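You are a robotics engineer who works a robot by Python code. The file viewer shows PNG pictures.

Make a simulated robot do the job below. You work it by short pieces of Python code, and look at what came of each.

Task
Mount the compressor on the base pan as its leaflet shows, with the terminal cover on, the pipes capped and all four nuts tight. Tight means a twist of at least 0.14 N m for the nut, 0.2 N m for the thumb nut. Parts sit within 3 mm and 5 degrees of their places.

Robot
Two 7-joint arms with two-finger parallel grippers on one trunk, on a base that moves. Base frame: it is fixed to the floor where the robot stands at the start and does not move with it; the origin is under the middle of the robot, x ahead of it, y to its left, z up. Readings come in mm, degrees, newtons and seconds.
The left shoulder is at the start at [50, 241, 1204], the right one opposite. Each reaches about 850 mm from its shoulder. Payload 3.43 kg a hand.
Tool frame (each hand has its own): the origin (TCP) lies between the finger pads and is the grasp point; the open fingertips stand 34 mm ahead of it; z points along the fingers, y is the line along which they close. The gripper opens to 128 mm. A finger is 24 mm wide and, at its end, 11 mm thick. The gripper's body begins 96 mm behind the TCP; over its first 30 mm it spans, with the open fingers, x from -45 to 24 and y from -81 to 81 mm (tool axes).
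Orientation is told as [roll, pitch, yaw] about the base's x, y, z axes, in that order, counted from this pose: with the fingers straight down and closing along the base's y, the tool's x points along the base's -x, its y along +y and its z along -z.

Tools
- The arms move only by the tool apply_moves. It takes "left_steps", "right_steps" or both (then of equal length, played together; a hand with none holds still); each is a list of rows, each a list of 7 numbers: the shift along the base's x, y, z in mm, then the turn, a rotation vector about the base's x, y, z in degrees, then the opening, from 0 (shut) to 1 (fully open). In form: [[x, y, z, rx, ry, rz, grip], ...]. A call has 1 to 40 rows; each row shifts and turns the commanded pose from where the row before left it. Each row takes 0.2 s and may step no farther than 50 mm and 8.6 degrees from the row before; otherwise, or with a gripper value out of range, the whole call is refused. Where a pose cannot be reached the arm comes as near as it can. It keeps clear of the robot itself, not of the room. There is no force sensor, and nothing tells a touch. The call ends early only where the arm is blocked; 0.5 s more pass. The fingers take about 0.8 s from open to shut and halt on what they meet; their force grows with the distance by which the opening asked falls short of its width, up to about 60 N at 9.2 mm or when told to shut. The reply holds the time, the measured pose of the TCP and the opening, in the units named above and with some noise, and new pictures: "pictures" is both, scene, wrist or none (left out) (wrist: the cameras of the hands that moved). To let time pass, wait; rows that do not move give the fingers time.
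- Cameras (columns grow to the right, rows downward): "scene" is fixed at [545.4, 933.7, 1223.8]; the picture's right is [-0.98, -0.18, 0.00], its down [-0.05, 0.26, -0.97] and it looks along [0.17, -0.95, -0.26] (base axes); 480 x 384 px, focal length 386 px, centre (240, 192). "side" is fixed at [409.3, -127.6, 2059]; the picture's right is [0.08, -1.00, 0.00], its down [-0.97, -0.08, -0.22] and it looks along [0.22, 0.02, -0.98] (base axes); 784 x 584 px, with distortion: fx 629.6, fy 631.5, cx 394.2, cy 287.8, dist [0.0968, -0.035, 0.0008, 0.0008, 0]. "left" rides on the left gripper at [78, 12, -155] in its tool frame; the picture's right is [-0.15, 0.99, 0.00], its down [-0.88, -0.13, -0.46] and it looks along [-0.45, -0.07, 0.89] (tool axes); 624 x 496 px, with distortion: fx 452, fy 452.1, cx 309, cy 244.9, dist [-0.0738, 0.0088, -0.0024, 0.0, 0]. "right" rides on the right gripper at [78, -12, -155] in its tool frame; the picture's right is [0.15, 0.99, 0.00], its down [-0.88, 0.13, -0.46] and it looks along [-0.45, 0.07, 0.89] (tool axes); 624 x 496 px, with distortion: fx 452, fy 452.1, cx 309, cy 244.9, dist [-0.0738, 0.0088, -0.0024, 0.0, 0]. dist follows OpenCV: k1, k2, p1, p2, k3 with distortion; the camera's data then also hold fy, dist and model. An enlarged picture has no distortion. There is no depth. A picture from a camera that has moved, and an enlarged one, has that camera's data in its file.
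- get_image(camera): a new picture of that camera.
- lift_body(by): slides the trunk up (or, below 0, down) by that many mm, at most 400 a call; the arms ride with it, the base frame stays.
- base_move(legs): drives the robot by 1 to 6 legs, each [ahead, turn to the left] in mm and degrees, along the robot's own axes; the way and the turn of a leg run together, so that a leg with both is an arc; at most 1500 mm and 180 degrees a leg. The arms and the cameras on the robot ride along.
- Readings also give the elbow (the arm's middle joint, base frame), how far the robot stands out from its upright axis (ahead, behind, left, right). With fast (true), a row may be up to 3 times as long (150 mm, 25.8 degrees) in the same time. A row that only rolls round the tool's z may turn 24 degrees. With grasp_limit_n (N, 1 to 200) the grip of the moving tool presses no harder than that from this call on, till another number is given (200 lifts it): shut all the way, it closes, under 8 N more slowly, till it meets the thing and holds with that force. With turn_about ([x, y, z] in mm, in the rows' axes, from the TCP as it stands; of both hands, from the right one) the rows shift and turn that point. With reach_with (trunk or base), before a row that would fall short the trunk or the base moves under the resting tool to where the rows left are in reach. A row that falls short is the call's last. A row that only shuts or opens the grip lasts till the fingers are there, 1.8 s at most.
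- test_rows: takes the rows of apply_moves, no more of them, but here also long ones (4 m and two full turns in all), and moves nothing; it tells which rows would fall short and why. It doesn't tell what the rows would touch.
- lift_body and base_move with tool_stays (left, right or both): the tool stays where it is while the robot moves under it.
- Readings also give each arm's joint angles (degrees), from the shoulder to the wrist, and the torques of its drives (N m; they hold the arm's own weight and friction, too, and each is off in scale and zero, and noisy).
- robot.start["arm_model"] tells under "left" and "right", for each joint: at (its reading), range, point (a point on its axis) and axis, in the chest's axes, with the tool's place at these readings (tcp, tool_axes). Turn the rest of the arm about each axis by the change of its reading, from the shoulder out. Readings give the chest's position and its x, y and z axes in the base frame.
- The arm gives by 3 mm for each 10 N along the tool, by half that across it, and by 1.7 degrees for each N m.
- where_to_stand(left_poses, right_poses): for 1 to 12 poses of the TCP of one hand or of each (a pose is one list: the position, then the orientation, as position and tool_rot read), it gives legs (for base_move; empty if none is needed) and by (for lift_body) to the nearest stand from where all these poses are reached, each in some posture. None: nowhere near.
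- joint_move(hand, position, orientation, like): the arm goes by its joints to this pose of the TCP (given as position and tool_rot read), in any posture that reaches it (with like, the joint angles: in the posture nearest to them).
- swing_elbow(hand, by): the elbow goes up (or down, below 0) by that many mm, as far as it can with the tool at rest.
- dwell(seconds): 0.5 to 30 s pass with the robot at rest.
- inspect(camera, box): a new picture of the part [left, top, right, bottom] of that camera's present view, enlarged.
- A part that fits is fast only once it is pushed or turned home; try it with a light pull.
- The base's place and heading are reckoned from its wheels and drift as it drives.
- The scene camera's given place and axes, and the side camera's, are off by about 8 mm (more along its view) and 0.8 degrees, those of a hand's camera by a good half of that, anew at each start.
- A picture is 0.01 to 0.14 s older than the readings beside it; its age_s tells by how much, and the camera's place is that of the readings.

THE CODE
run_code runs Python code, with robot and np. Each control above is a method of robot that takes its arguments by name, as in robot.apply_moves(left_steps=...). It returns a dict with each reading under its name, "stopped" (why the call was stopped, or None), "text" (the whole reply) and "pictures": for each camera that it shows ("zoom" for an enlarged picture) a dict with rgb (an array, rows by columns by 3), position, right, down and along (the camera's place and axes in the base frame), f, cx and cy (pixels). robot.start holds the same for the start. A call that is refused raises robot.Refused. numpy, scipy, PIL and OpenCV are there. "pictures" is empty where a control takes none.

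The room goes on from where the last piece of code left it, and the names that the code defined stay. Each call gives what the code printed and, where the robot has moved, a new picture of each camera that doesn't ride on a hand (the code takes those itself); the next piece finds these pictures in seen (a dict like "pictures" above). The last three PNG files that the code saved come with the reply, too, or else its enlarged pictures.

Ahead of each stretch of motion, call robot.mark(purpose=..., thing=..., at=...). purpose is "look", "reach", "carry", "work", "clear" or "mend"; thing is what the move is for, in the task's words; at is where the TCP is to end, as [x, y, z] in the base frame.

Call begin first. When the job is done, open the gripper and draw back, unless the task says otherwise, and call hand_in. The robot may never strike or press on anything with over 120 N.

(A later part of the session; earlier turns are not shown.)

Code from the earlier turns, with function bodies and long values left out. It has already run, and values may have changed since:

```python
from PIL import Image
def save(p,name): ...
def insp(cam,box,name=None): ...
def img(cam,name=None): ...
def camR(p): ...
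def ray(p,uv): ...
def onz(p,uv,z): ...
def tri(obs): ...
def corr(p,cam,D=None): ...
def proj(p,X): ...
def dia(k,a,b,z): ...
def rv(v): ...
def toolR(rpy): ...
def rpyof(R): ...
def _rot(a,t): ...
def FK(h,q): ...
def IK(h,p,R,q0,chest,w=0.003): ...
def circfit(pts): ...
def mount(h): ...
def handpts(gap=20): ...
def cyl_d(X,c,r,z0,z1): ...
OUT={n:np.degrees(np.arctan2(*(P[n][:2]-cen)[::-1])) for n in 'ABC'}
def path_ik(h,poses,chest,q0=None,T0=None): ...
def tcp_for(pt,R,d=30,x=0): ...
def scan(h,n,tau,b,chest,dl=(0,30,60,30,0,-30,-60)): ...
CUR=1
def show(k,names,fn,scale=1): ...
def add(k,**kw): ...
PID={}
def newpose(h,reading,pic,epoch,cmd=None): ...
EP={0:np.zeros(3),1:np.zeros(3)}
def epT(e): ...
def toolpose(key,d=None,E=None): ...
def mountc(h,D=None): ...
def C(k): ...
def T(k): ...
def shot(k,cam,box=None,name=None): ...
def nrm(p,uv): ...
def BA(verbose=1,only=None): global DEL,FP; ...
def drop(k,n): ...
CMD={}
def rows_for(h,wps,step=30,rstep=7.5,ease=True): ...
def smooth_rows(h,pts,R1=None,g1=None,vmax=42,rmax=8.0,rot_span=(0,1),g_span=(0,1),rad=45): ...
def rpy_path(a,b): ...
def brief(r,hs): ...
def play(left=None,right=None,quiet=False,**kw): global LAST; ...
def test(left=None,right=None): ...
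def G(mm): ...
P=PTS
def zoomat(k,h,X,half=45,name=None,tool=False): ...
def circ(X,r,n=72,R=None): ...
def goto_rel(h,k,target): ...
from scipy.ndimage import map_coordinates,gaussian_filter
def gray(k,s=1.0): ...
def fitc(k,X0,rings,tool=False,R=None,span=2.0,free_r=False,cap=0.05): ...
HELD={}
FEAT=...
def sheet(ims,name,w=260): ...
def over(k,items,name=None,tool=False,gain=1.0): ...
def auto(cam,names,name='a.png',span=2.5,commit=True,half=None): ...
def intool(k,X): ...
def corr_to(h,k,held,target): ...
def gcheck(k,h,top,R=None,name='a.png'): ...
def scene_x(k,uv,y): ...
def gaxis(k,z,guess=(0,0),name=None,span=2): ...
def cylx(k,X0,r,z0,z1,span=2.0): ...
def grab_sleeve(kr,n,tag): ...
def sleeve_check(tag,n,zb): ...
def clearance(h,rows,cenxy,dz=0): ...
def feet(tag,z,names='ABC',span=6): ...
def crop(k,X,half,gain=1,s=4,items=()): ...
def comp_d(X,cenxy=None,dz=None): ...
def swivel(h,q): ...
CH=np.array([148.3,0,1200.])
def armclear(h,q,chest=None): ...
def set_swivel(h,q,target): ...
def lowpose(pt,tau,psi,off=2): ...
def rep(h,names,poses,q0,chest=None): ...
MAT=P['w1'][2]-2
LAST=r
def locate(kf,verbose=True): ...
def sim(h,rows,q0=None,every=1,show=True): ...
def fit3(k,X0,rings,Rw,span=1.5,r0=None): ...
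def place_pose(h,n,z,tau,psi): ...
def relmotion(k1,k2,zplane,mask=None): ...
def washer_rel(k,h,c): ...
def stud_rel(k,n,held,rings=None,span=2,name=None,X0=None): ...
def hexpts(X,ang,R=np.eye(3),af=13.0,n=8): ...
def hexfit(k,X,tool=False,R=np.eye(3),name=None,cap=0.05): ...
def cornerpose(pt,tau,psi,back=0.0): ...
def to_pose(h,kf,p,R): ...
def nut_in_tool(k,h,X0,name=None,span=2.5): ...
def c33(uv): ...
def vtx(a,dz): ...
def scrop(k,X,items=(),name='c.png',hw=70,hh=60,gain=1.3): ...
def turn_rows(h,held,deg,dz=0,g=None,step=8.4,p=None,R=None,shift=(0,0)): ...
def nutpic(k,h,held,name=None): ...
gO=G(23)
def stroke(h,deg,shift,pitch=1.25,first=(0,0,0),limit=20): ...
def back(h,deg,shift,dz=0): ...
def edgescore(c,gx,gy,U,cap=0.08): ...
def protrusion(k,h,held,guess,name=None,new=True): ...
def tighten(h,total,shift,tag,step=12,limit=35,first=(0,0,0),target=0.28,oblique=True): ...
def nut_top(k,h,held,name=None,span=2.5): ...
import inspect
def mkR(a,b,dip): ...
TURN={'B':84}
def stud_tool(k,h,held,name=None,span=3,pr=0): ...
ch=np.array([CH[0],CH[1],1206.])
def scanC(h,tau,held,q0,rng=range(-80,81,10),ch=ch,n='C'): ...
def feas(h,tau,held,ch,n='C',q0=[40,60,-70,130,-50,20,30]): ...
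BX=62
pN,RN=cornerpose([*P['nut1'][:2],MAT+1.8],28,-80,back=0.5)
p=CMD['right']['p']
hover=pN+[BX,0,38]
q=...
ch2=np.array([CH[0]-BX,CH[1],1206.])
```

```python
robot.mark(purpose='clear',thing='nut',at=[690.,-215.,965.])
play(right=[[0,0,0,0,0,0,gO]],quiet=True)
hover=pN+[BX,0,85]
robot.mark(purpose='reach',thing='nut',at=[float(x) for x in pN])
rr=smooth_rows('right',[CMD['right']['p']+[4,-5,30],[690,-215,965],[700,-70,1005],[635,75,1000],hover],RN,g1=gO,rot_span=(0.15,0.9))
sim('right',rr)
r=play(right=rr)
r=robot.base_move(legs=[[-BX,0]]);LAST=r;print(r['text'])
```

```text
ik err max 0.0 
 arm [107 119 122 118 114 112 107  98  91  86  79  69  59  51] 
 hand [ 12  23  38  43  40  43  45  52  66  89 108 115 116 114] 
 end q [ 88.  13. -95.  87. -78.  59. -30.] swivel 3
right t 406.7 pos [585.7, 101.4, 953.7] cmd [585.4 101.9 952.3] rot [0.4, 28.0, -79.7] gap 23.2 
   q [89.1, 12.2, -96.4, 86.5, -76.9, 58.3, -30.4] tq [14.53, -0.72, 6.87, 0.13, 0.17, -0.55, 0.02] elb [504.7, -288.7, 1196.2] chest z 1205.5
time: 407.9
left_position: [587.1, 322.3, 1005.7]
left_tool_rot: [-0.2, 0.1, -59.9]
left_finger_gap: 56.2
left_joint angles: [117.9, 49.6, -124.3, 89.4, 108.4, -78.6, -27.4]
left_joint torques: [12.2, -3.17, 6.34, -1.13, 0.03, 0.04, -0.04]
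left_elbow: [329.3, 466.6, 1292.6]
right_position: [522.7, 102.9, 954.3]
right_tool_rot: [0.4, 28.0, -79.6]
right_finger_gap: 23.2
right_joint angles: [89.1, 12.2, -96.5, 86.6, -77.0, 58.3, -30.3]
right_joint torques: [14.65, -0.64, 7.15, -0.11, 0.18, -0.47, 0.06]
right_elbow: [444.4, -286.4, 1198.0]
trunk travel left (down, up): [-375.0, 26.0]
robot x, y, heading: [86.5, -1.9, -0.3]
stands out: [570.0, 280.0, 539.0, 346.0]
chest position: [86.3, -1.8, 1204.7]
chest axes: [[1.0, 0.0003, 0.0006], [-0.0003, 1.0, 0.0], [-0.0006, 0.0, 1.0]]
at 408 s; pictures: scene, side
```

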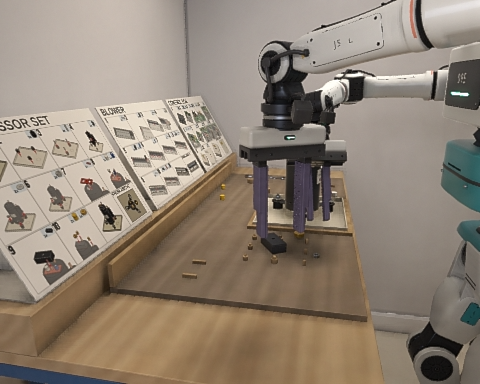

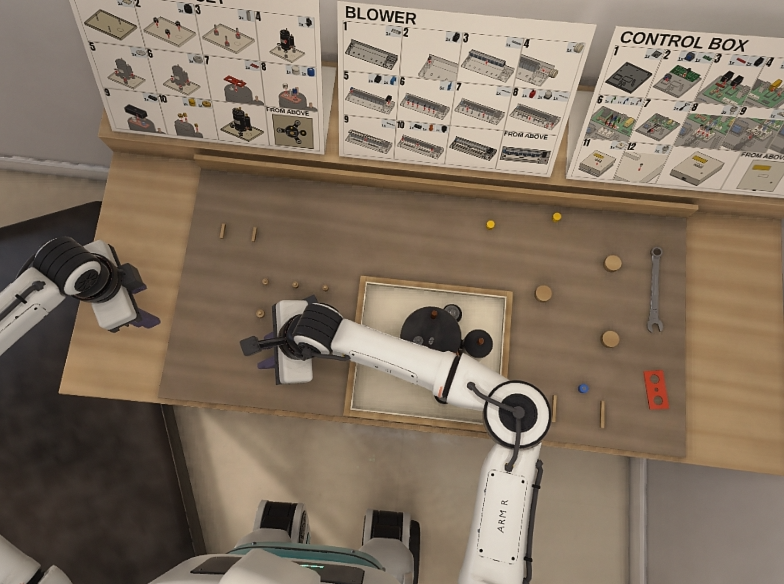

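```python
CH[0]=86.3;CH[1]=-1
CMD['right']['p']+=np.array([-62.2,0.3,1.4]);CMD['left']['p']=np.array([587.3,321.8,1005.])
print(FEAT['nut1'])
r=play(right=rows_for('right',[(pN+[0,0,25],None,gO,22)]))
zoomat('nC0','right',P['nut1'],42)
X=fitc('nC0',P['nut1'],[(0,4.4)],span=3,cap=0.1);print(X-P['nut1'])
c=C('nC0');g=gray('nC0',1.2);gy,gx=np.gradient(g,axis=(0,1))
A=np.arange(-20,40,1.);sc=[edgescore(c,gx,gy,hexpts(X,a_,np.eye(3),12.9).reshape(6,-1,3)) for a_ in A];an=A[np.argmax(gaussian_filter(np.array(sc),1,mode='wrap'))];print(an)
over('nC0',[circ(X,4.4),hexpts(X,an,np.eye(3),12.9)],'s.png',gain=1.3)
print(toolpose(PID['nC0'])[0],CMD['right']['p'])
shot('w','right',name='w.png');
```

```text
[(0, 4.4)]
right t 409.0 pos [524.8, 101.8, 893.6] cmd [523.4 101.9 892.3] rot [0.4, 28.0, -79.6] gap 23.2 
   q [83.1, 11.2, -99.7, 83.8, -81.0, 53.6, -32.6] tq [15.31, -0.61, 6.66, 0.63, 0.2, -0.41, 0.05] elb [443.3, -283.2, 1165.1] chest z 1204.7
[ 0.02 -0.47  0.  ]
10.0
[525.29 102.01 892.2 ] [523.44 101.86 892.28]
at 409 s; pictures: scene, side, s.png, w.png
```

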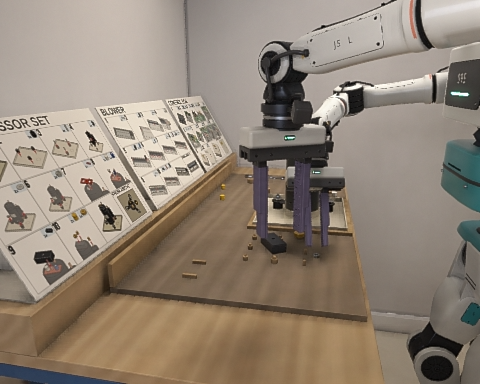

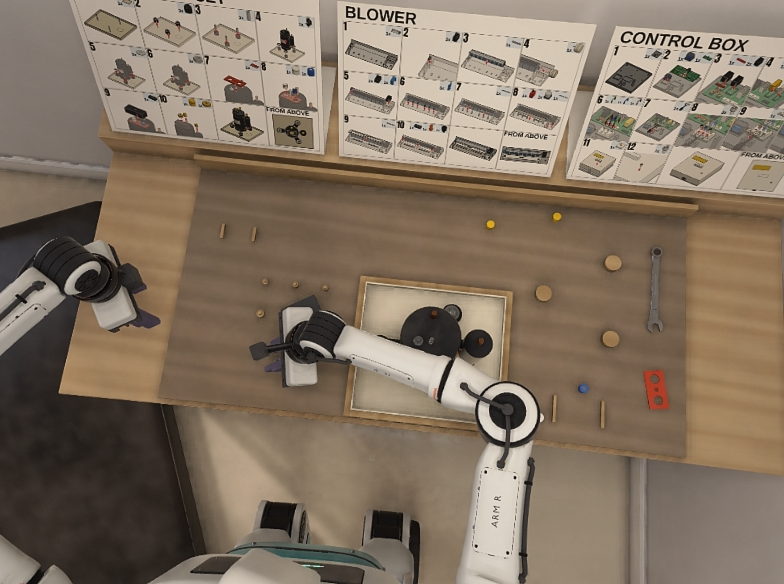

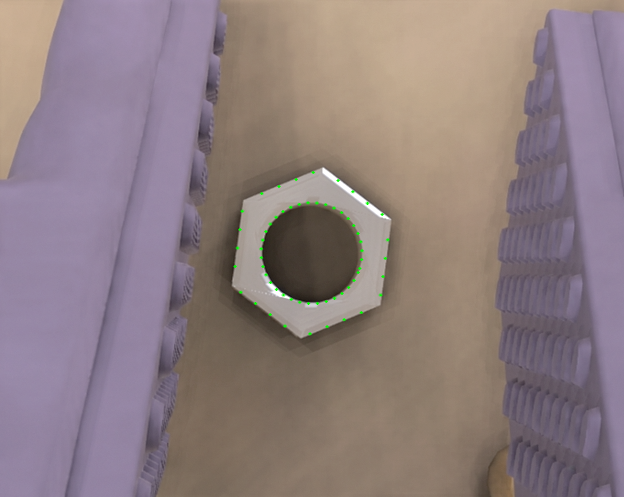

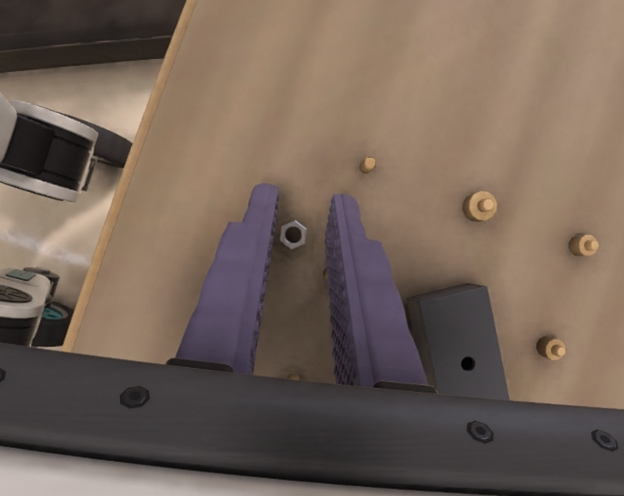

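```python
pa=toolpose(PID['nC0'])[0];tg=CMD['right']['p']+(pN+(X-P['nut1'])-pa);tg[2]=866.8
r=play(right=rows_for('right',[(tg+[0,0,8],None,G(21),18),(tg,None,G(20),5)]))
r=play(right=[[0]*7],grasp_limit_n=16)
h0=CMD['right']['R'].T@(P['nut1']-np.array([*P['nut1'][:2],0])+[0,0,0])
h0=RN.T@(P['nut1']-pN)
Xh,da=nut_top('nC1','right',h0,'s.png');print(Xh,da,h0)
print(toolpose(PID['nC1'])[0])
```

```text
right t 410.1 pos [522.5, 102.9, 868.0] cmd [521.6 101.3 866.8] rot [0.3, 28.1, -79.7] gap 20.5 
   q [80.5, 10.7, -100.9, 82.3, -82.4, 51.8, -33.7] tq [13.97, -1.01, 5.56, 0.76, 0.22, -0.26, -0.01] elb [439.9, -279.8, 1151.4] chest z 1204.8
right t 411.3 pos [522.3, 102.9, 868.0] cmd [521.6 101.3 866.8] rot [0.3, 28.2, -79.7] gap 12.3 
   q [80.5, 10.8, -100.9, 82.4, -82.4, 51.7, -33.8] tq [13.56, -0.73, 5.97, 0.49, 0.15, -0.32, -0.01] elb [438.5, -282.7, 1150.9] chest z 1204.7
[-8.17 -0.07 29.82] -1.0 [-8.22 -0.   29.8 ]
[522.98 102.61 867.34]
at 411 s; pictures: scene, side, s.png
```

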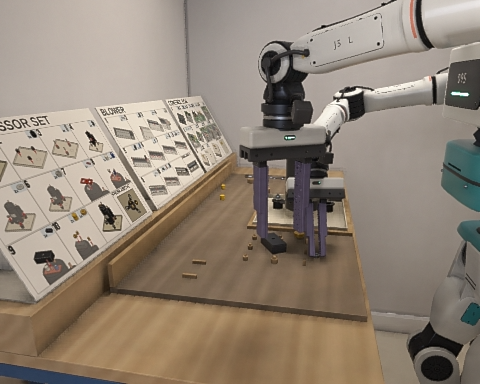

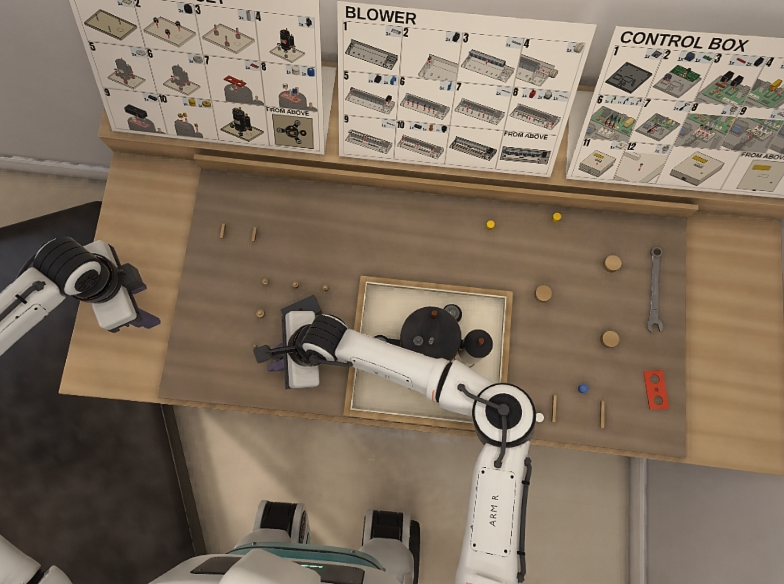

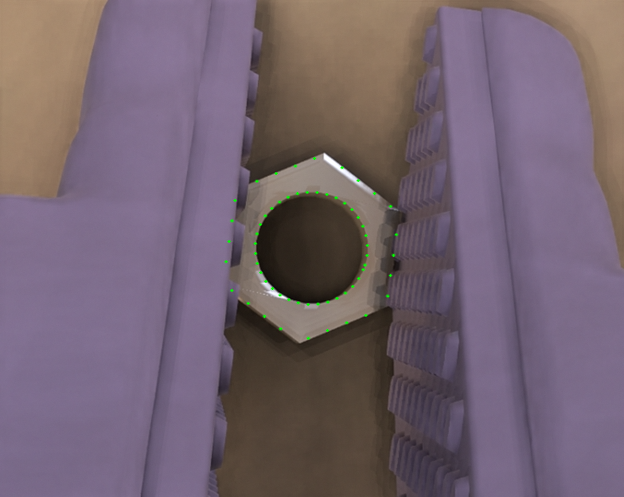

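```python
HELD['right']=np.array([-8.3,-0.07,30.1])
pC,RC=place_pose('right','C',881+6.5+10,28,OUT['C']+30)
p=CMD['right']['p']
rr=smooth_rows('right',[p+[-5,0,75],[455,-50,965],[445,-190,960],pC+[-14,-6,16],pC],RC,rot_span=(0.15,0.9))
q,o=sim('right',rr);test(right=rr)
rs=[[0,0,-18,0,0,0,0]]+turn_rows('right',HELD['right'],-104,p=pC+[0,0,-18],R=RC,g=gO)
q,o=sim('right',rr+rs);test(right=rr+rs)
```

```text
ik err max 0.0 
 arm [ 38  49  66  74  83  85  94 107 119 134 143 133 114] 
 hand [82 93 92 78 54 30 14 12 14 30 34 25 12] 
 end q [  92.   76. -107.  127.  -95.   50.   -8.] swivel 8
right_steps every row is in reach
ik err max 0.0 
 arm [ 38  49  66  74  83  85  94 107 119 134 143 133 114 103 110 117 121 121 121 119 117 114 109 105  99  93  86] 
 hand [82 93 92 78 54 30 14 12 14 30 34 25 12 12 12 15 17 18 16 13 11  8  7  7  7  8  7] 
 end q [  77.   41.  -95.  128. -127.  104.  132.] swivel -2
right_steps every row is in reach
at 411 s; pictures: scene, side
```

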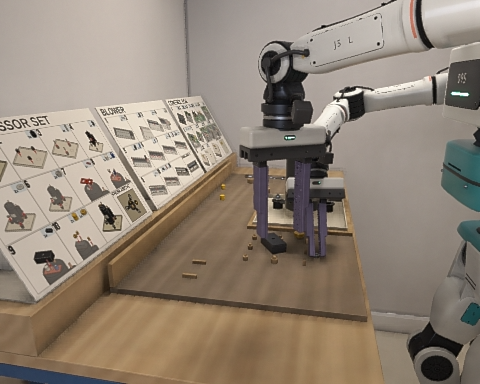

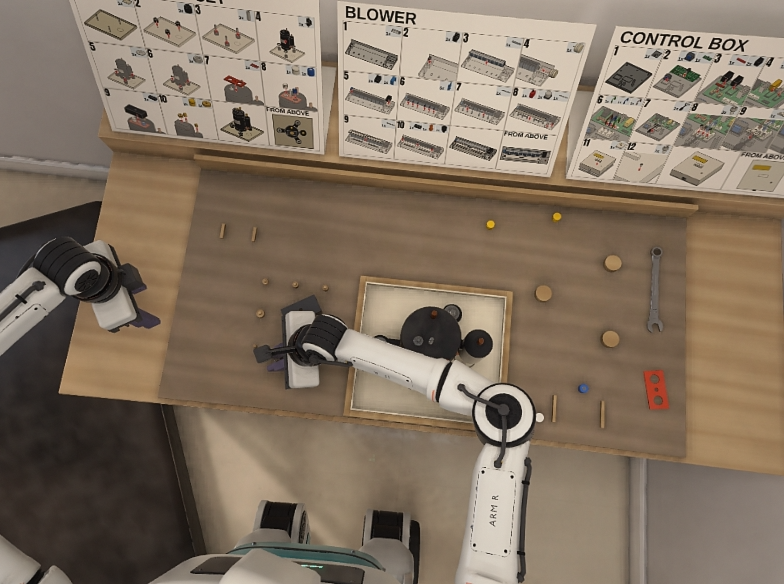

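```python
rr=smooth_rows('right',[p+[-10,0,75],[432,-50,965],[432,-190,960],pC+[-14,-6,16],pC],RC,rot_span=(0.1,0.8))
q,o=sim('right',rr);test(right=rr)
assert o[:,2].min()>10
robot.mark(purpose='carry',thing='nut',at=[float(x) for x in pC])
r=play(right=rr)
X,da=nut_top('nC2','right',HELD['right']);print(X,da)
d=stud_rel('nC2','C',X,rings=[(0,3.0)],span=3,name='s.png')
shot('w','right',name='w.png');
```

```text
ik err max 0.0 
 arm [ 38  54  72  84  95 104 116 125 137 149 150 134 114] 
 hand [82 94 95 84 57 43 39 34 34 49 40 26 12] 
 end q [  93.   76. -108.  127.  -95.   50.   -8.] swivel 8
right_steps every row is in reach
right t 414.4 pos [483.3, -224.1, 926.4] cmd [ 483.4 -223.   928. ] rot [0.3, 28.0, -120.9] gap 12.2 
   q [93.9, 75.5, -109.5, 127.2, -95.1, 49.1, -8.3] tq [8.66, -0.5, 6.26, 0.91, 0.01, -0.42, 0.05] elb [232.9, -536.5, 1205.3] chest z 1205.9
[-8.28 -0.04 30.11] 0.0
C target - held [ -0.8    0.65 -14.46] (fit vs map [-0.3  -0.66] )
at 414 s; pictures: scene, side, s.png, w.png
```

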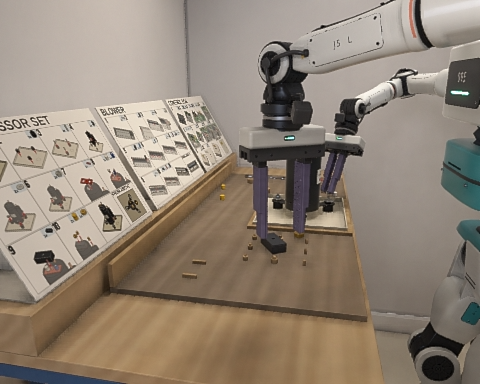

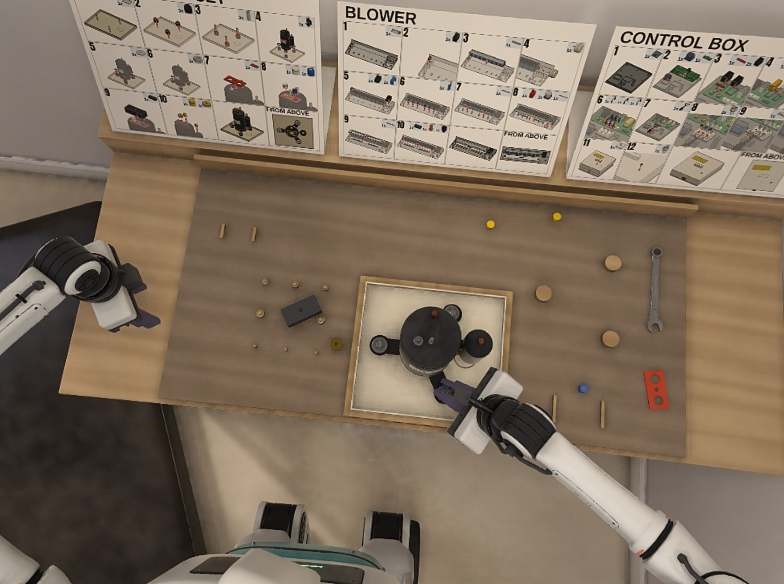

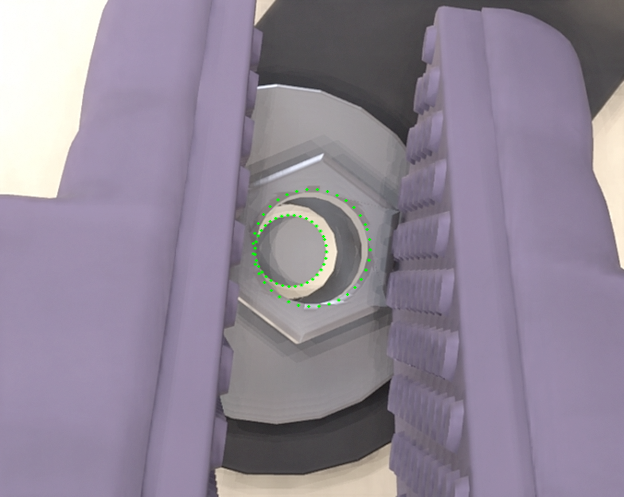

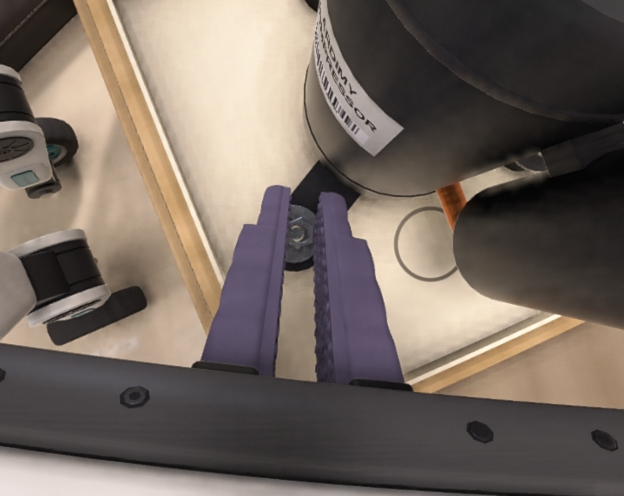

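```python
r=play(right=[[-0.8,0.65,-6,0,0,0,0]])
X,da=nut_top('nC3','right',HELD['right']);print(X,da)
d=stud_rel('nC3','C',X,rings=[(0,3.0)],span=2,name='s.png')
if np.linalg.norm(d[:2])<0.8:
    r=play(right=[[d[0],d[1],-2,0,0,0,0],[0,0,-3.5,0,0,0,0],[0,0,-3,0,0,0,0]])
    X,da=nut_top('nC4','right',HELD['right']);print(X,da)
    d=stud_rel('nC4','C',X,rings=[(0,3.0)],span=2,name='s2.png')
    scrop('scC',P['C'],name='c.png')
```

```text
right t 414.9 pos [483.7, -221.6, 920.9] cmd [ 482.6 -222.4  922. ] rot [0.4, 28.1, -120.8] gap 12.2 
   q [93.1, 74.9, -109.8, 127.0, -96.4, 48.2, -7.6] tq [7.83, -1.08, 5.61, 0.65, -0.02, -0.52, 0.06] elb [235.6, -534.0, 1207.4] chest z 1205.9
[-8.31 -0.02 30.09] 0.0
C target - held [-0.71 -1.04 -9.03] (fit vs map [0.27 0.05] )
at 415 s; pictures: scene, side, s.png
```

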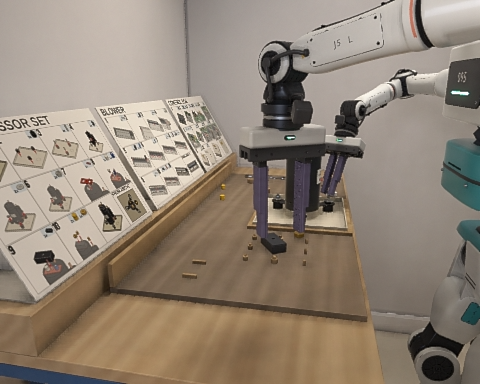

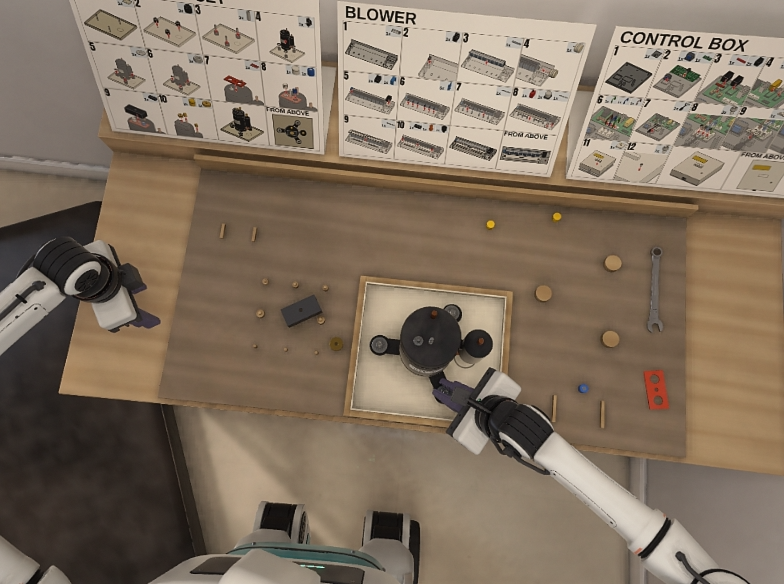

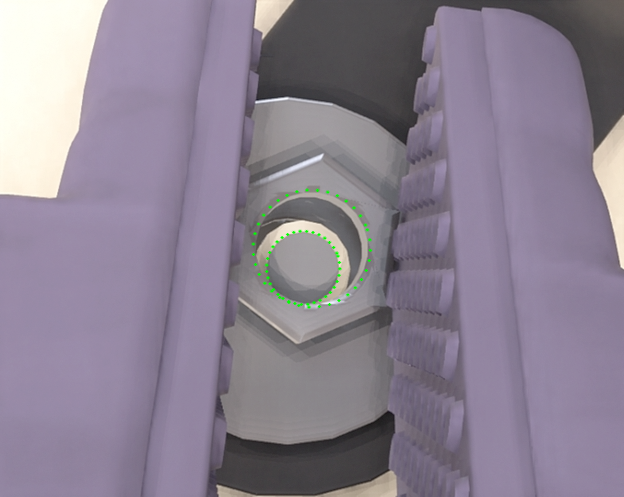

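```python
r=play(right=[[-0.65,-0.95,-1.5,0,0,0,0]])
X,da=nut_top('nC3','right',HELD['right']);print(X,da)
d=stud_rel('nC3','C',X,rings=[(0,3.0)],span=2,name='s.png')
if np.linalg.norm(d[:2])<0.8:
    r=play(right=[[d[0],d[1],-1.5,0,0,0,0],[0,0,-3.2,0,0,0,0],[0,0,-3,0,0,0,0]])
    X,da=nut_top('nC4','right',HELD['right']);print(X,da)
    d=stud_rel('nC4','C',X,rings=[(0,3.0)],span=2,name='s2.png')
    scrop('scC',P['C'],name='c.png')
```

```text
right t 415.3 pos [482.7, -222.2, 919.9] cmd [ 481.9 -223.3  920.5] rot [0.4, 28.1, -120.9] gap 12.2 
   q [92.9, 75.2, -109.9, 127.1, -96.6, 48.1, -7.7] tq [7.91, -0.26, 5.98, 1.0, 0.02, -0.61, -0.06] elb [235.2, -535.4, 1202.5] chest z 1205.9
[-8.31 -0.02 30.09] 0.0
C target - held [-0.33 -0.15 -8.33] (fit vs map [-0.78  1.02] )
right t 416.4 pos [482.1, -222.2, 912.2] cmd [ 481.6 -223.5  912.8] rot [0.4, 28.1, -120.9] gap 12.2 
   q [91.8, 74.8, -110.4, 126.5, -97.6, 46.9, -7.6] tq [7.75, -0.97, 5.78, 0.46, -0.02, -0.57, -0.04] elb [235.1, -534.4, 1201.5] chest z 1205.9
[-8.28 -0.04 30.11] 0.0
C target - held [-0.25  0.12 -0.93] (fit vs map [-0.72  0.7 ] )
at 416 s; pictures: scene, side, s.png, s2.png, c.png
```

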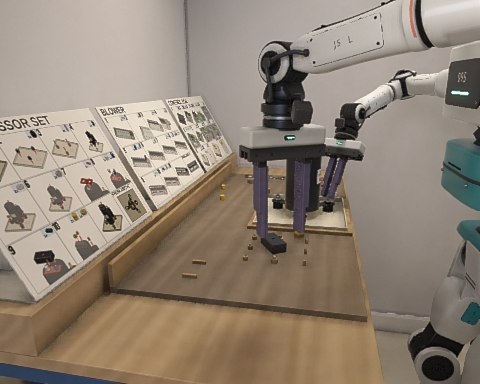

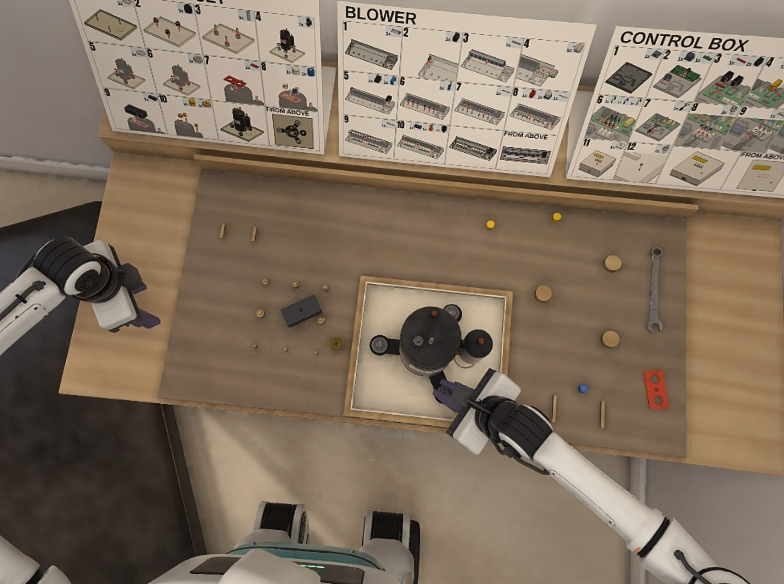

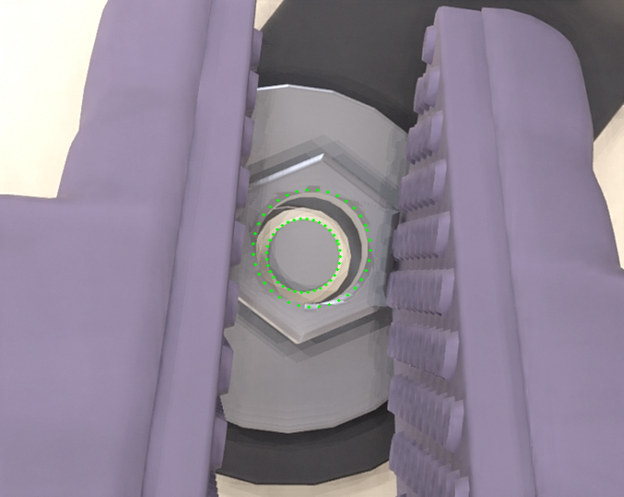

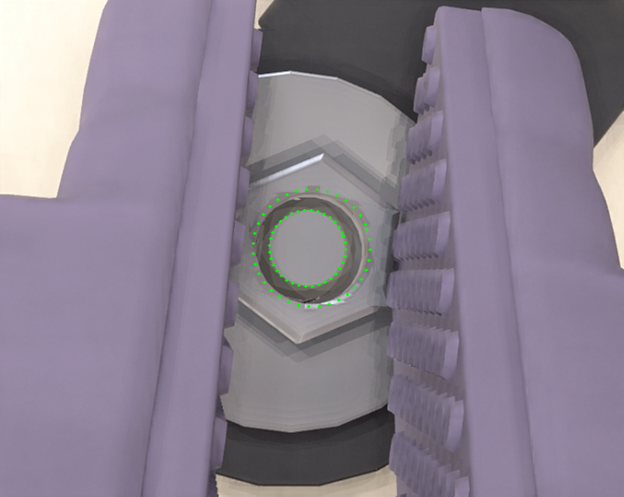

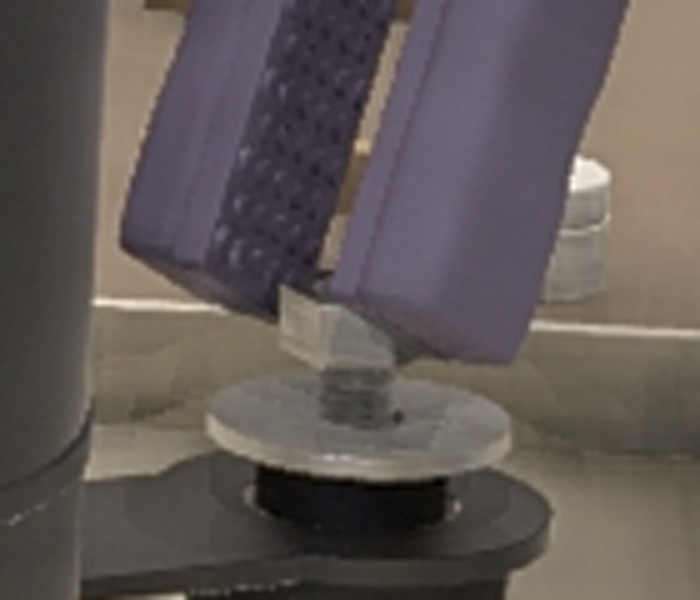

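```python
robot.mark(purpose='work',thing='nut',at=[float(x) for x in CMD['right']['p']+[0,0,-2]])
r=stroke('right',51,(0,0),first=(-0.2,0.1,-2.0));brief(r,['right'])
X,da=nut_top('nC5','right',HELD['right'],'s.png');print(X,da)
```

```text
right t 418.8 pos [479.5, -217.8, 909.8] cmd [ 478.2 -218.5  910.6] rot [0.6, 28.4, -172.1] gap 12.2 
   q [86.6, 64.0, -108.5, 139.7, -136.2, 70.0, 78.3] tq [7.39, -0.39, 4.49, 1.42, -0.27, -0.04, 0.04] elb [287.4, -511.2, 1188.7] chest z 1204.8
[-8.39 -0.03 30.05] 0.0
at 419 s; pictures: scene, side, s.png
```

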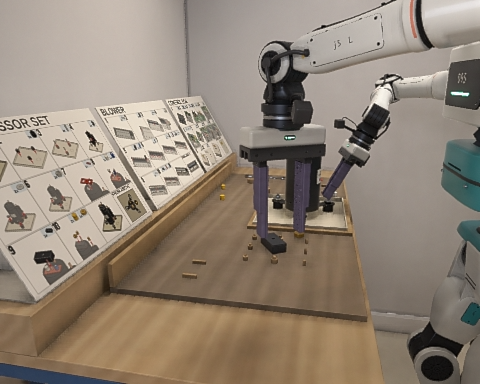

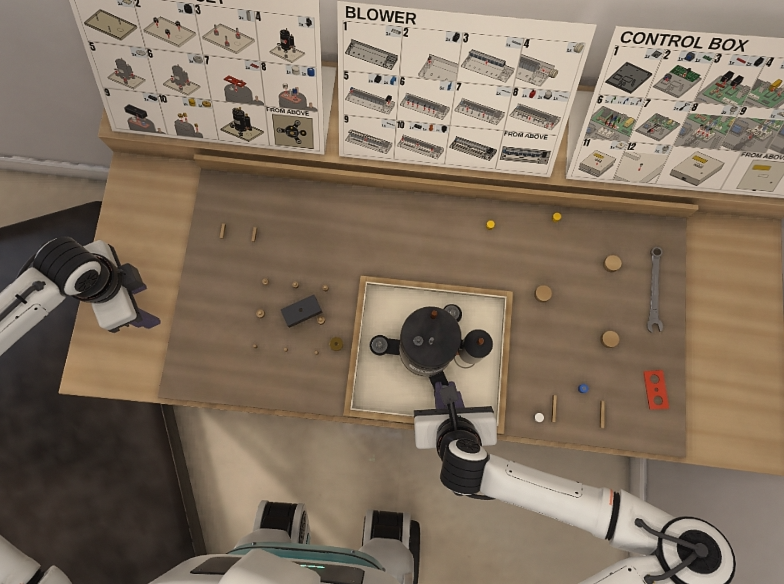

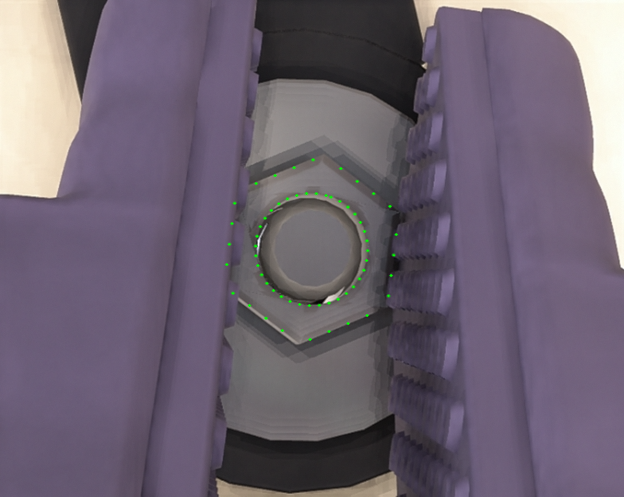

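```python
r=play(right=turn_rows('right',HELD['right'],-51,dz=-0.3,g=0));TURN['C']=102
d,da,im0=stud_tool('nC6','right',HELD['right'],pr=0.3);print(d,da)
r=play(right=[[0,0,0,0,0,0,gO]]);
d1,da1,im1=stud_tool('nC7','right',HELD['right'],pr=0.3,span=4);print(d1,da1)
shot('w','right',name='w.png')
Image.fromarray(np.hstack([im0,im1])).save('s.png')
```

```text
right t 420.5 pos [482.0, -212.0, 909.5] cmd [ 479.9 -212.9  910.3] rot [0.8, 28.2, 136.9] gap 12.3 
   q [81.6, 40.8, -100.0, 128.8, -125.0, 102.0, 132.3] tq [10.0, -0.22, 5.22, 2.14, 0.16, 0.07, 0.0] elb [380.8, -426.6, 1164.7] chest z 1204.3
[-0.07 -0.05] -1.0
right t 421.3 pos [481.0, -210.9, 910.6] cmd [ 479.9 -212.9  910.3] rot [0.5, 28.0, 136.9] gap 23.3 
   q [81.5, 41.0, -100.0, 129.2, -125.2, 101.7, 132.2] tq [11.38, 0.54, 5.59, 0.82, -0.34, 0.27, -0.05] elb [379.4, -427.4, 1161.0] chest z 1204.3
[ 1.22 -0.87] -1.0
at 421 s; pictures: scene, side, w.png, s.png
```

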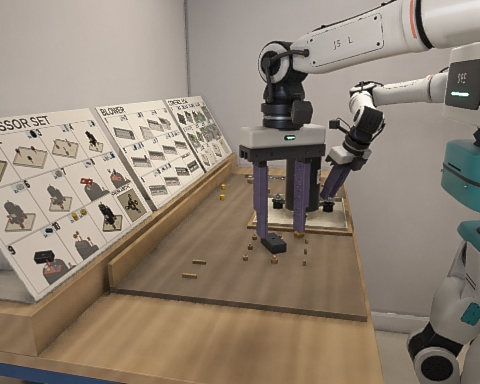

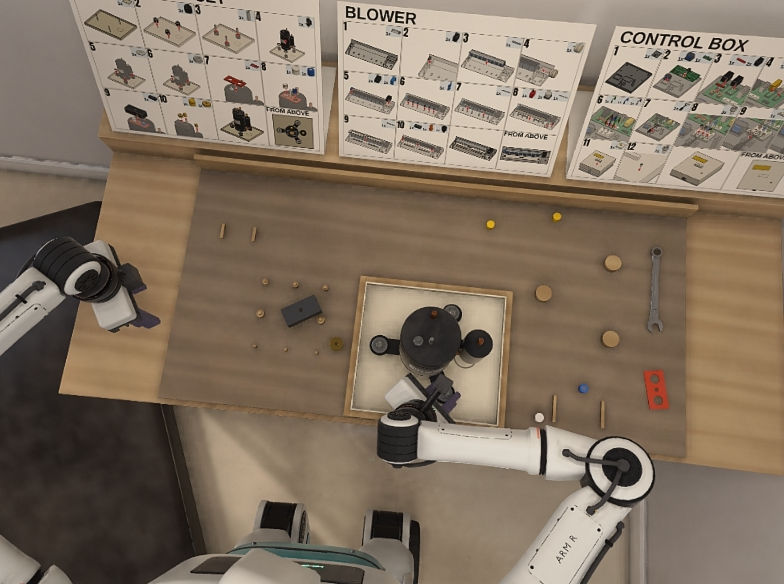

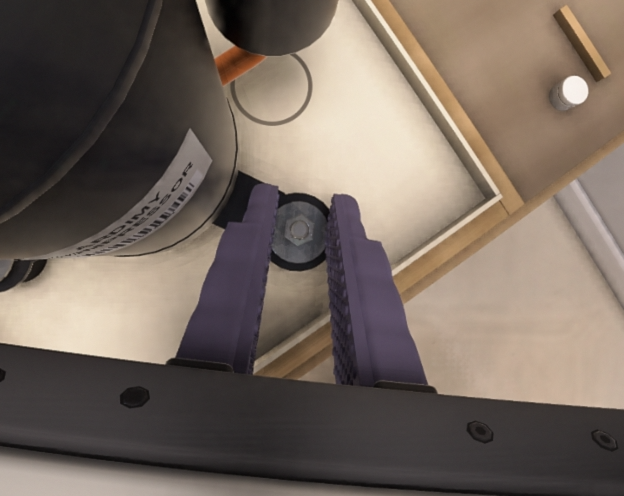

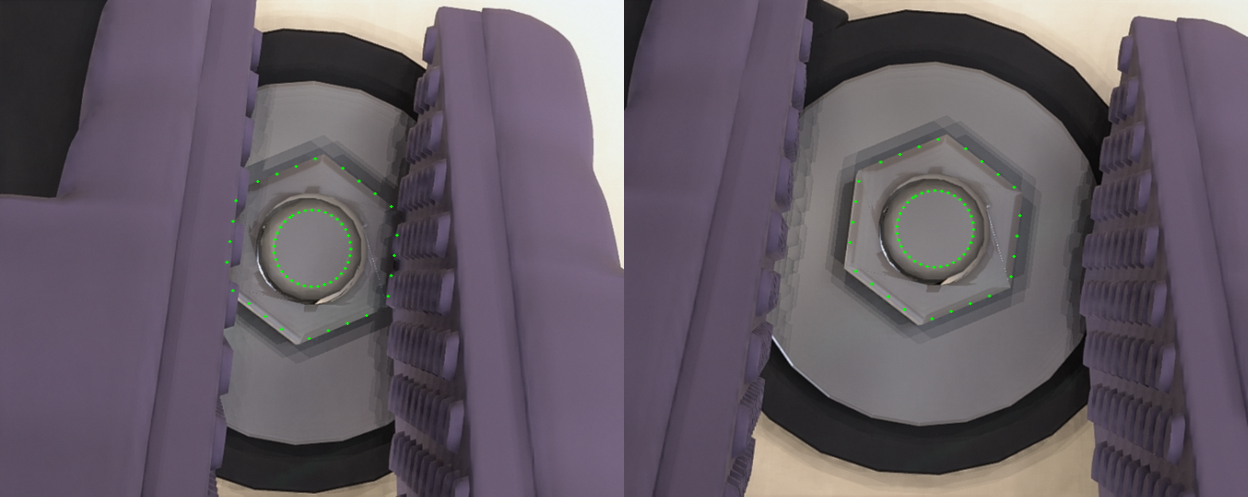

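```python
def run_nut(n,deg,SH,count,first_back_shift=None,tag='r',zoff=30.3):
    ims=[];h='right'
    for i in range(count):
        r=back(h,deg,SH if (i or first_back_shift is None) else first_back_shift)
        pr=TURN[n]/360*1.25
        d,dao,im=stud_tool(f'{tag}a{i}',h,HELD[h],pr=pr);ims.append(im[100:400,160:460])
        z=(toolpose(PID[f'{tag}a{i}'])[0][2]*2+r['right_position'][2])/3;ez=z-(881-pr+zoff)
        f=np.r_[d*0.7 if np.linalg.norm(d)>0.6 else [0,0],-0.5*ez if abs(ez)>1 else 0]
        print('open',d,dao,'ez %.1f'%ez,end=' | ')
        r=stroke(h,deg,SH,first=f,pitch=1.45)
        d,da,im=stud_tool(f'{tag}b{i}',h,HELD[h],pr=pr+.4);ims.append(im[100:400,160:460])
        gain=deg+((dao-da+25)%60-25);TURN[n]+=gain
        print(TURN[n],'gain',gain,'gap',r['right_finger_gap'],d,da,r['right_joint torques'][3:],r['right_joint angles'])
        if abs(r['right_joint torques'][6])>0.17: break
    sheet(ims,'s.png')
SH=(1.1,-0.8)
run_nut('C',102,SH,4,first_back_shift=(0,0))
scrop('scC',P['C'],name='c.png');
```

```text
open [ 0.02 -1.12] 18.0 ez -0.3 | 223.0 gain 121.0 gap 12.2 [-0.56  0.4 ] -1.0 [1.18, -0.58, 0.49, -0.06] [82.0, 41.0, -100.6, 128.7, -125.0, 101.2, 132.3]
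open [-0.77  0.05] 18.0 ez -0.5 | 327.0 gain 104.0 gap 13.8 [ 0.05 -0.02] 16.0 [1.12, 0.05, 1.33, 0.0] [82.2, 41.3, -101.0, 129.0, -125.2, 100.5, 132.4]
open [1.24 0.16] -26.0 ez -0.7 | 427.0 gain 100.0 gap 13.7 [-0.14  0.  ] -24.0 [0.24, -1.12, 1.04, 0.06] [84.3, 41.1, -102.3, 129.1, -123.6, 99.7, 132.7]
open [-0.84 -0.21] -7.0 ez -0.7 | 525.0 gain 98.0 gap 11.9 [-0.21  0.16] -3.0 [0.67, -0.18, 1.29, 0.0] [84.5, 41.0, -102.6, 128.9, -123.5, 99.6, 133.1]
at 453 s; pictures: scene, side, s.png, c.png
```

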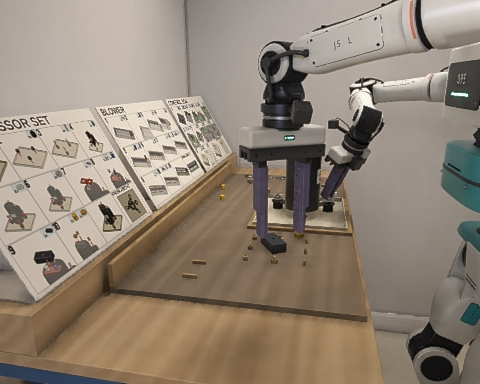

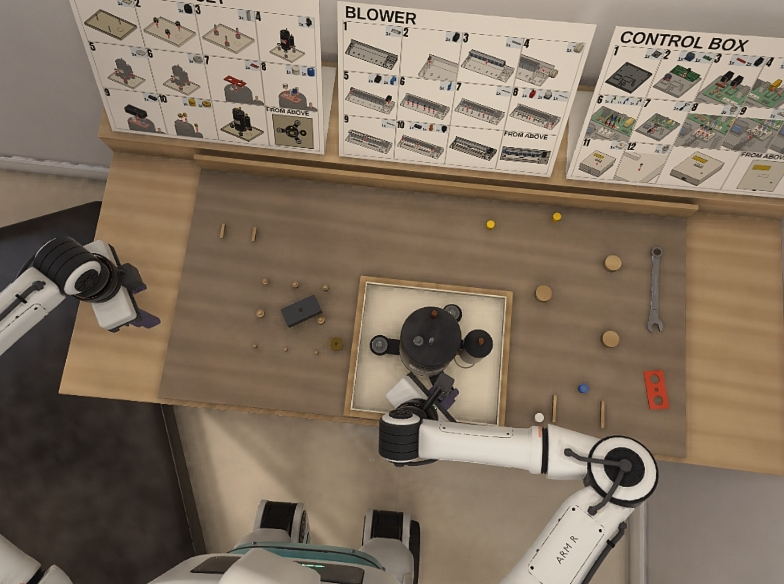

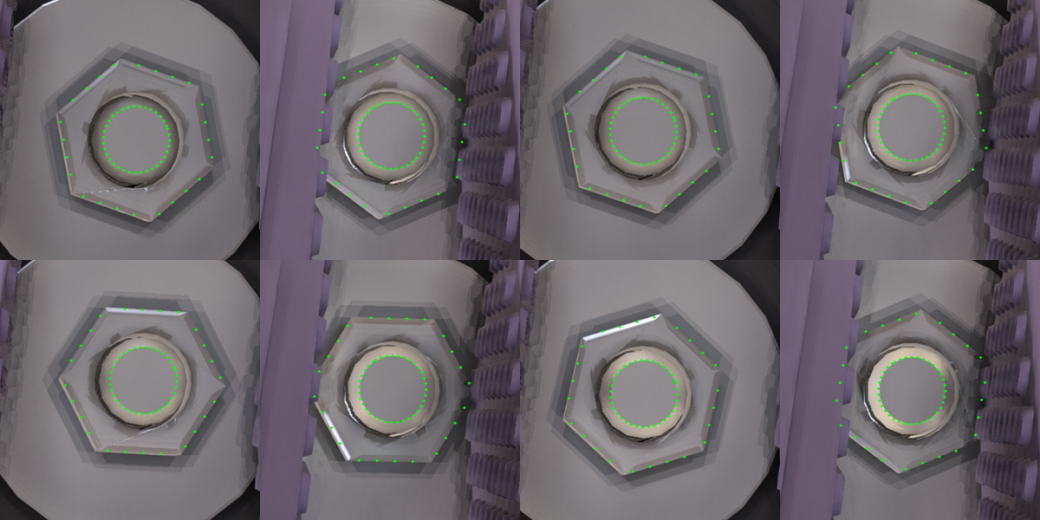

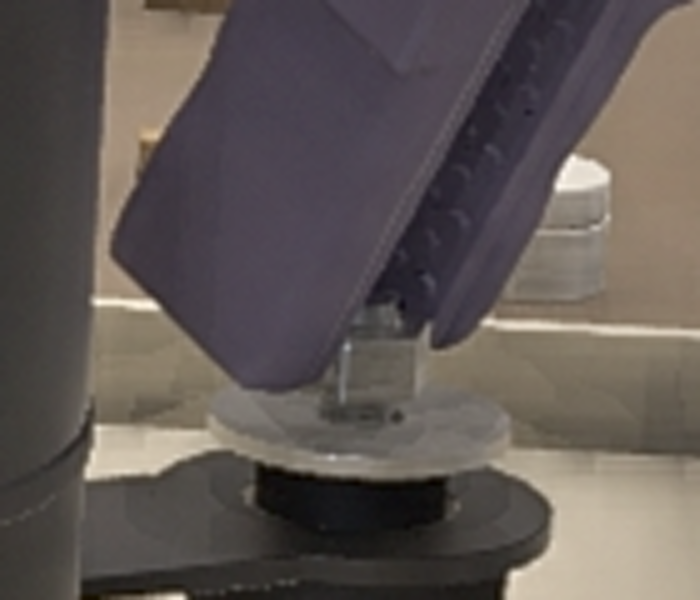

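```python
src=inspect.getsource(run_nut).replace('d*0.7 if np.linalg.norm(d)>0.6','d*0.4 if np.linalg.norm(d)>0.9').replace("if abs(r['right_joint torques'][6])>0.17: break","if abs(r['right_joint torques'][6])>0.17 or TURN[n]>1270: break")
exec(src)
run_nut('C',102,SH,8,tag='s')
scrop('scC',P['C'],name='c.png');
```

```text
open [0.21 0.26] 18.0 ez 0.6 | 631.0 gain 106.0 gap 13.4 [ 0.07 -0.02] 14.0 [0.59, -0.55, 1.08, -0.02] [84.4, 40.6, -103.4, 128.8, -124.1, 99.4, 133.3]
open [0.16 0.23] -27.0 ez 0.3 | 733.0 gain 102.0 gap 13.9 [ 0.4  -0.45] -27.0 [0.15, -1.29, 1.18, 0.05] [85.9, 40.4, -104.9, 128.8, -123.3, 98.3, 134.0]
open [ 0.61 -0.02] -9.0 ez 1.0 | 827.0 gain 94.0 gap 12.5 [ 0.35 -0.42] -1.0 [-0.01, -1.19, 0.88, 0.02] [87.1, 40.4, -105.8, 129.0, -122.7, 97.5, 134.3]
open [0.09 0.23] 19.0 ez 0.2 | 950.0 gain 123.0 gap 12.1 [-0.8  0.7] -2.0 [1.29, -0.18, 0.67, 0.0] [86.7, 40.3, -106.0, 128.7, -123.3, 97.6, 134.3]
open [ 0.37 -0.12] 18.0 ez 1.6 | 1072.0 gain 122.0 gap 12.3 [-0.54  0.42] -2.0 [0.99, -0.44, 0.5, -0.07] [85.5, 40.8, -104.2, 128.8, -123.5, 98.5, 133.4]
open [ 0.12 -0.16] 17.0 ez 1.1 | 1191.0 gain 119.0 gap 12.0 [ 1.17 -1.15] 0.0 [0.1, -0.92, 1.35, 0.06] [86.4, 40.5, -105.1, 129.3, -123.2, 98.1, 134.6]
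open [0.42 0.96] 19.0 ez 0.6 | 1299.0 gain 108.0 gap 13.5 [-0.19  0.16] 13.0 [0.91, -0.66, 0.61, 0.02] [86.3, 40.3, -105.7, 128.5, -123.3, 97.7, 134.1]
at 509 s; pictures: scene, side, s.png, c.png
```

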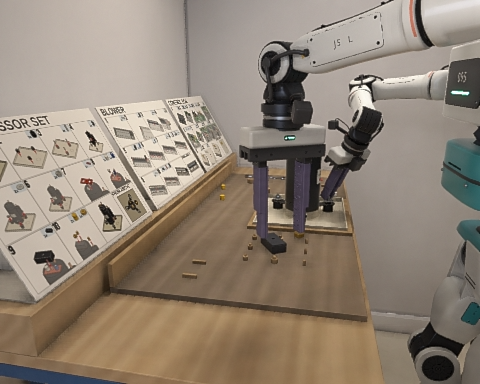

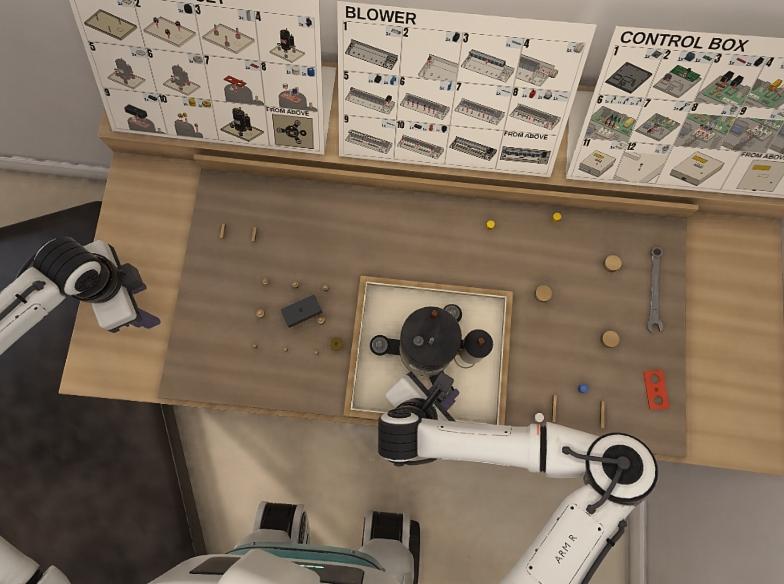

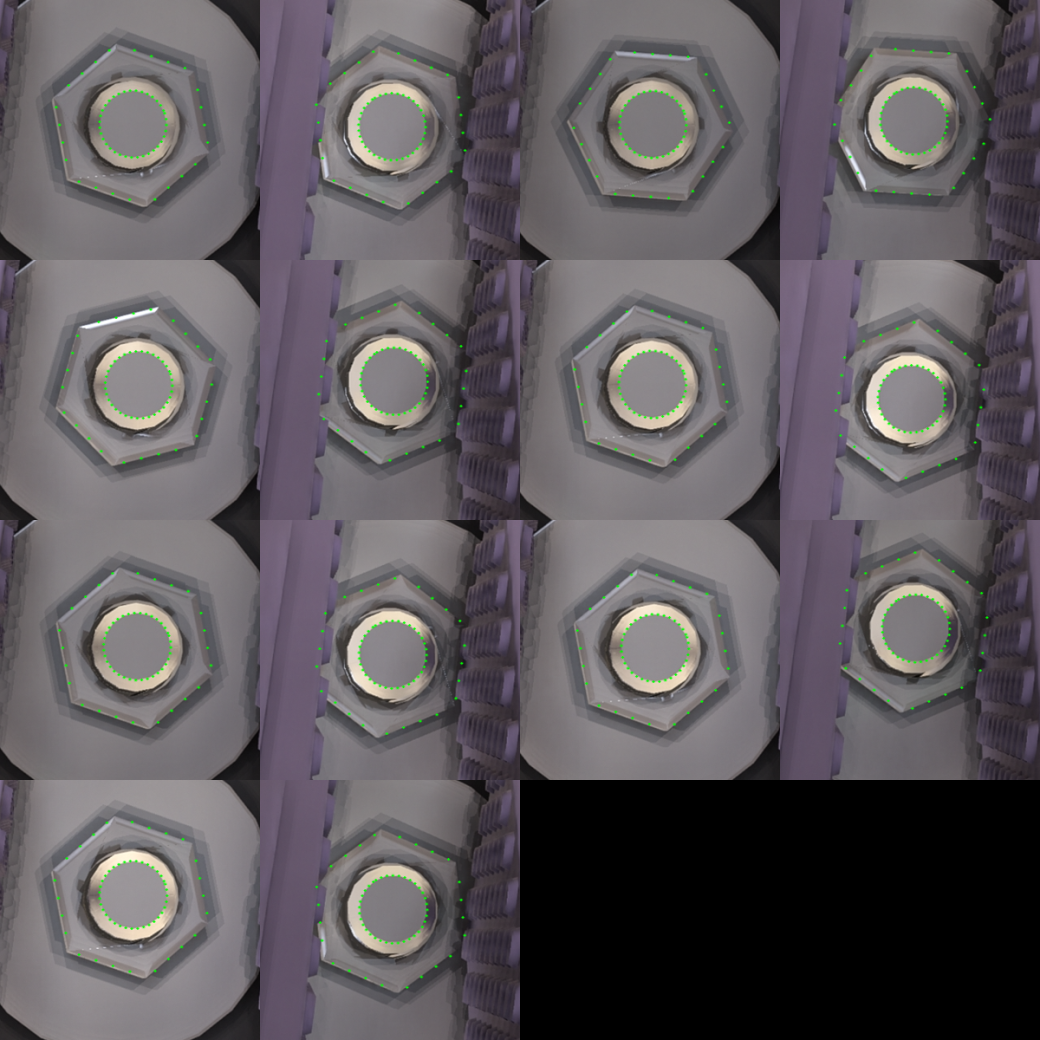

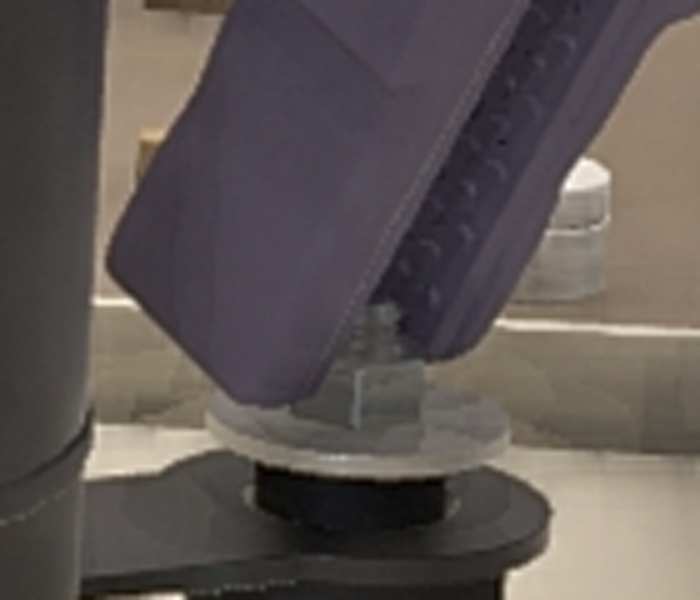

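```python
run_nut('C',102,SH,1,tag='t')
d,da,im=stud_tool('nC9','right',HELD['right'],pr=4.8)
ret=60+(da%60) if (da%60)<=42 else da%60
print('da',da,'return',ret)
r=back('right',ret,np.array(SH)*ret/102,dz=-0.5)
d,da_open,im=stud_tool('nC10','right',HELD['right'],'s2.png',pr=4.8);print('  open',d,da_open,r['right_position'],r['right_joint torques'][3:])
```

```text
open [-0.05 -0.54] 17.0 ez 1.7 | 1403.0 gain 104.0 gap 13.4 [-0.33  0.3 ] 15.0 [1.4, -0.35, 0.12, -0.04] [85.7, 40.6, -104.4, 129.0, -123.6, 98.7, 133.8]
da 14.0 return 74.0
  open [ 0.12 -0.42] 0.0 [480.5, -220.8, 907.8] [1.35, -0.26, -0.26, 0.07]
at 520 s; pictures: scene, side, s.png, s2.png
```

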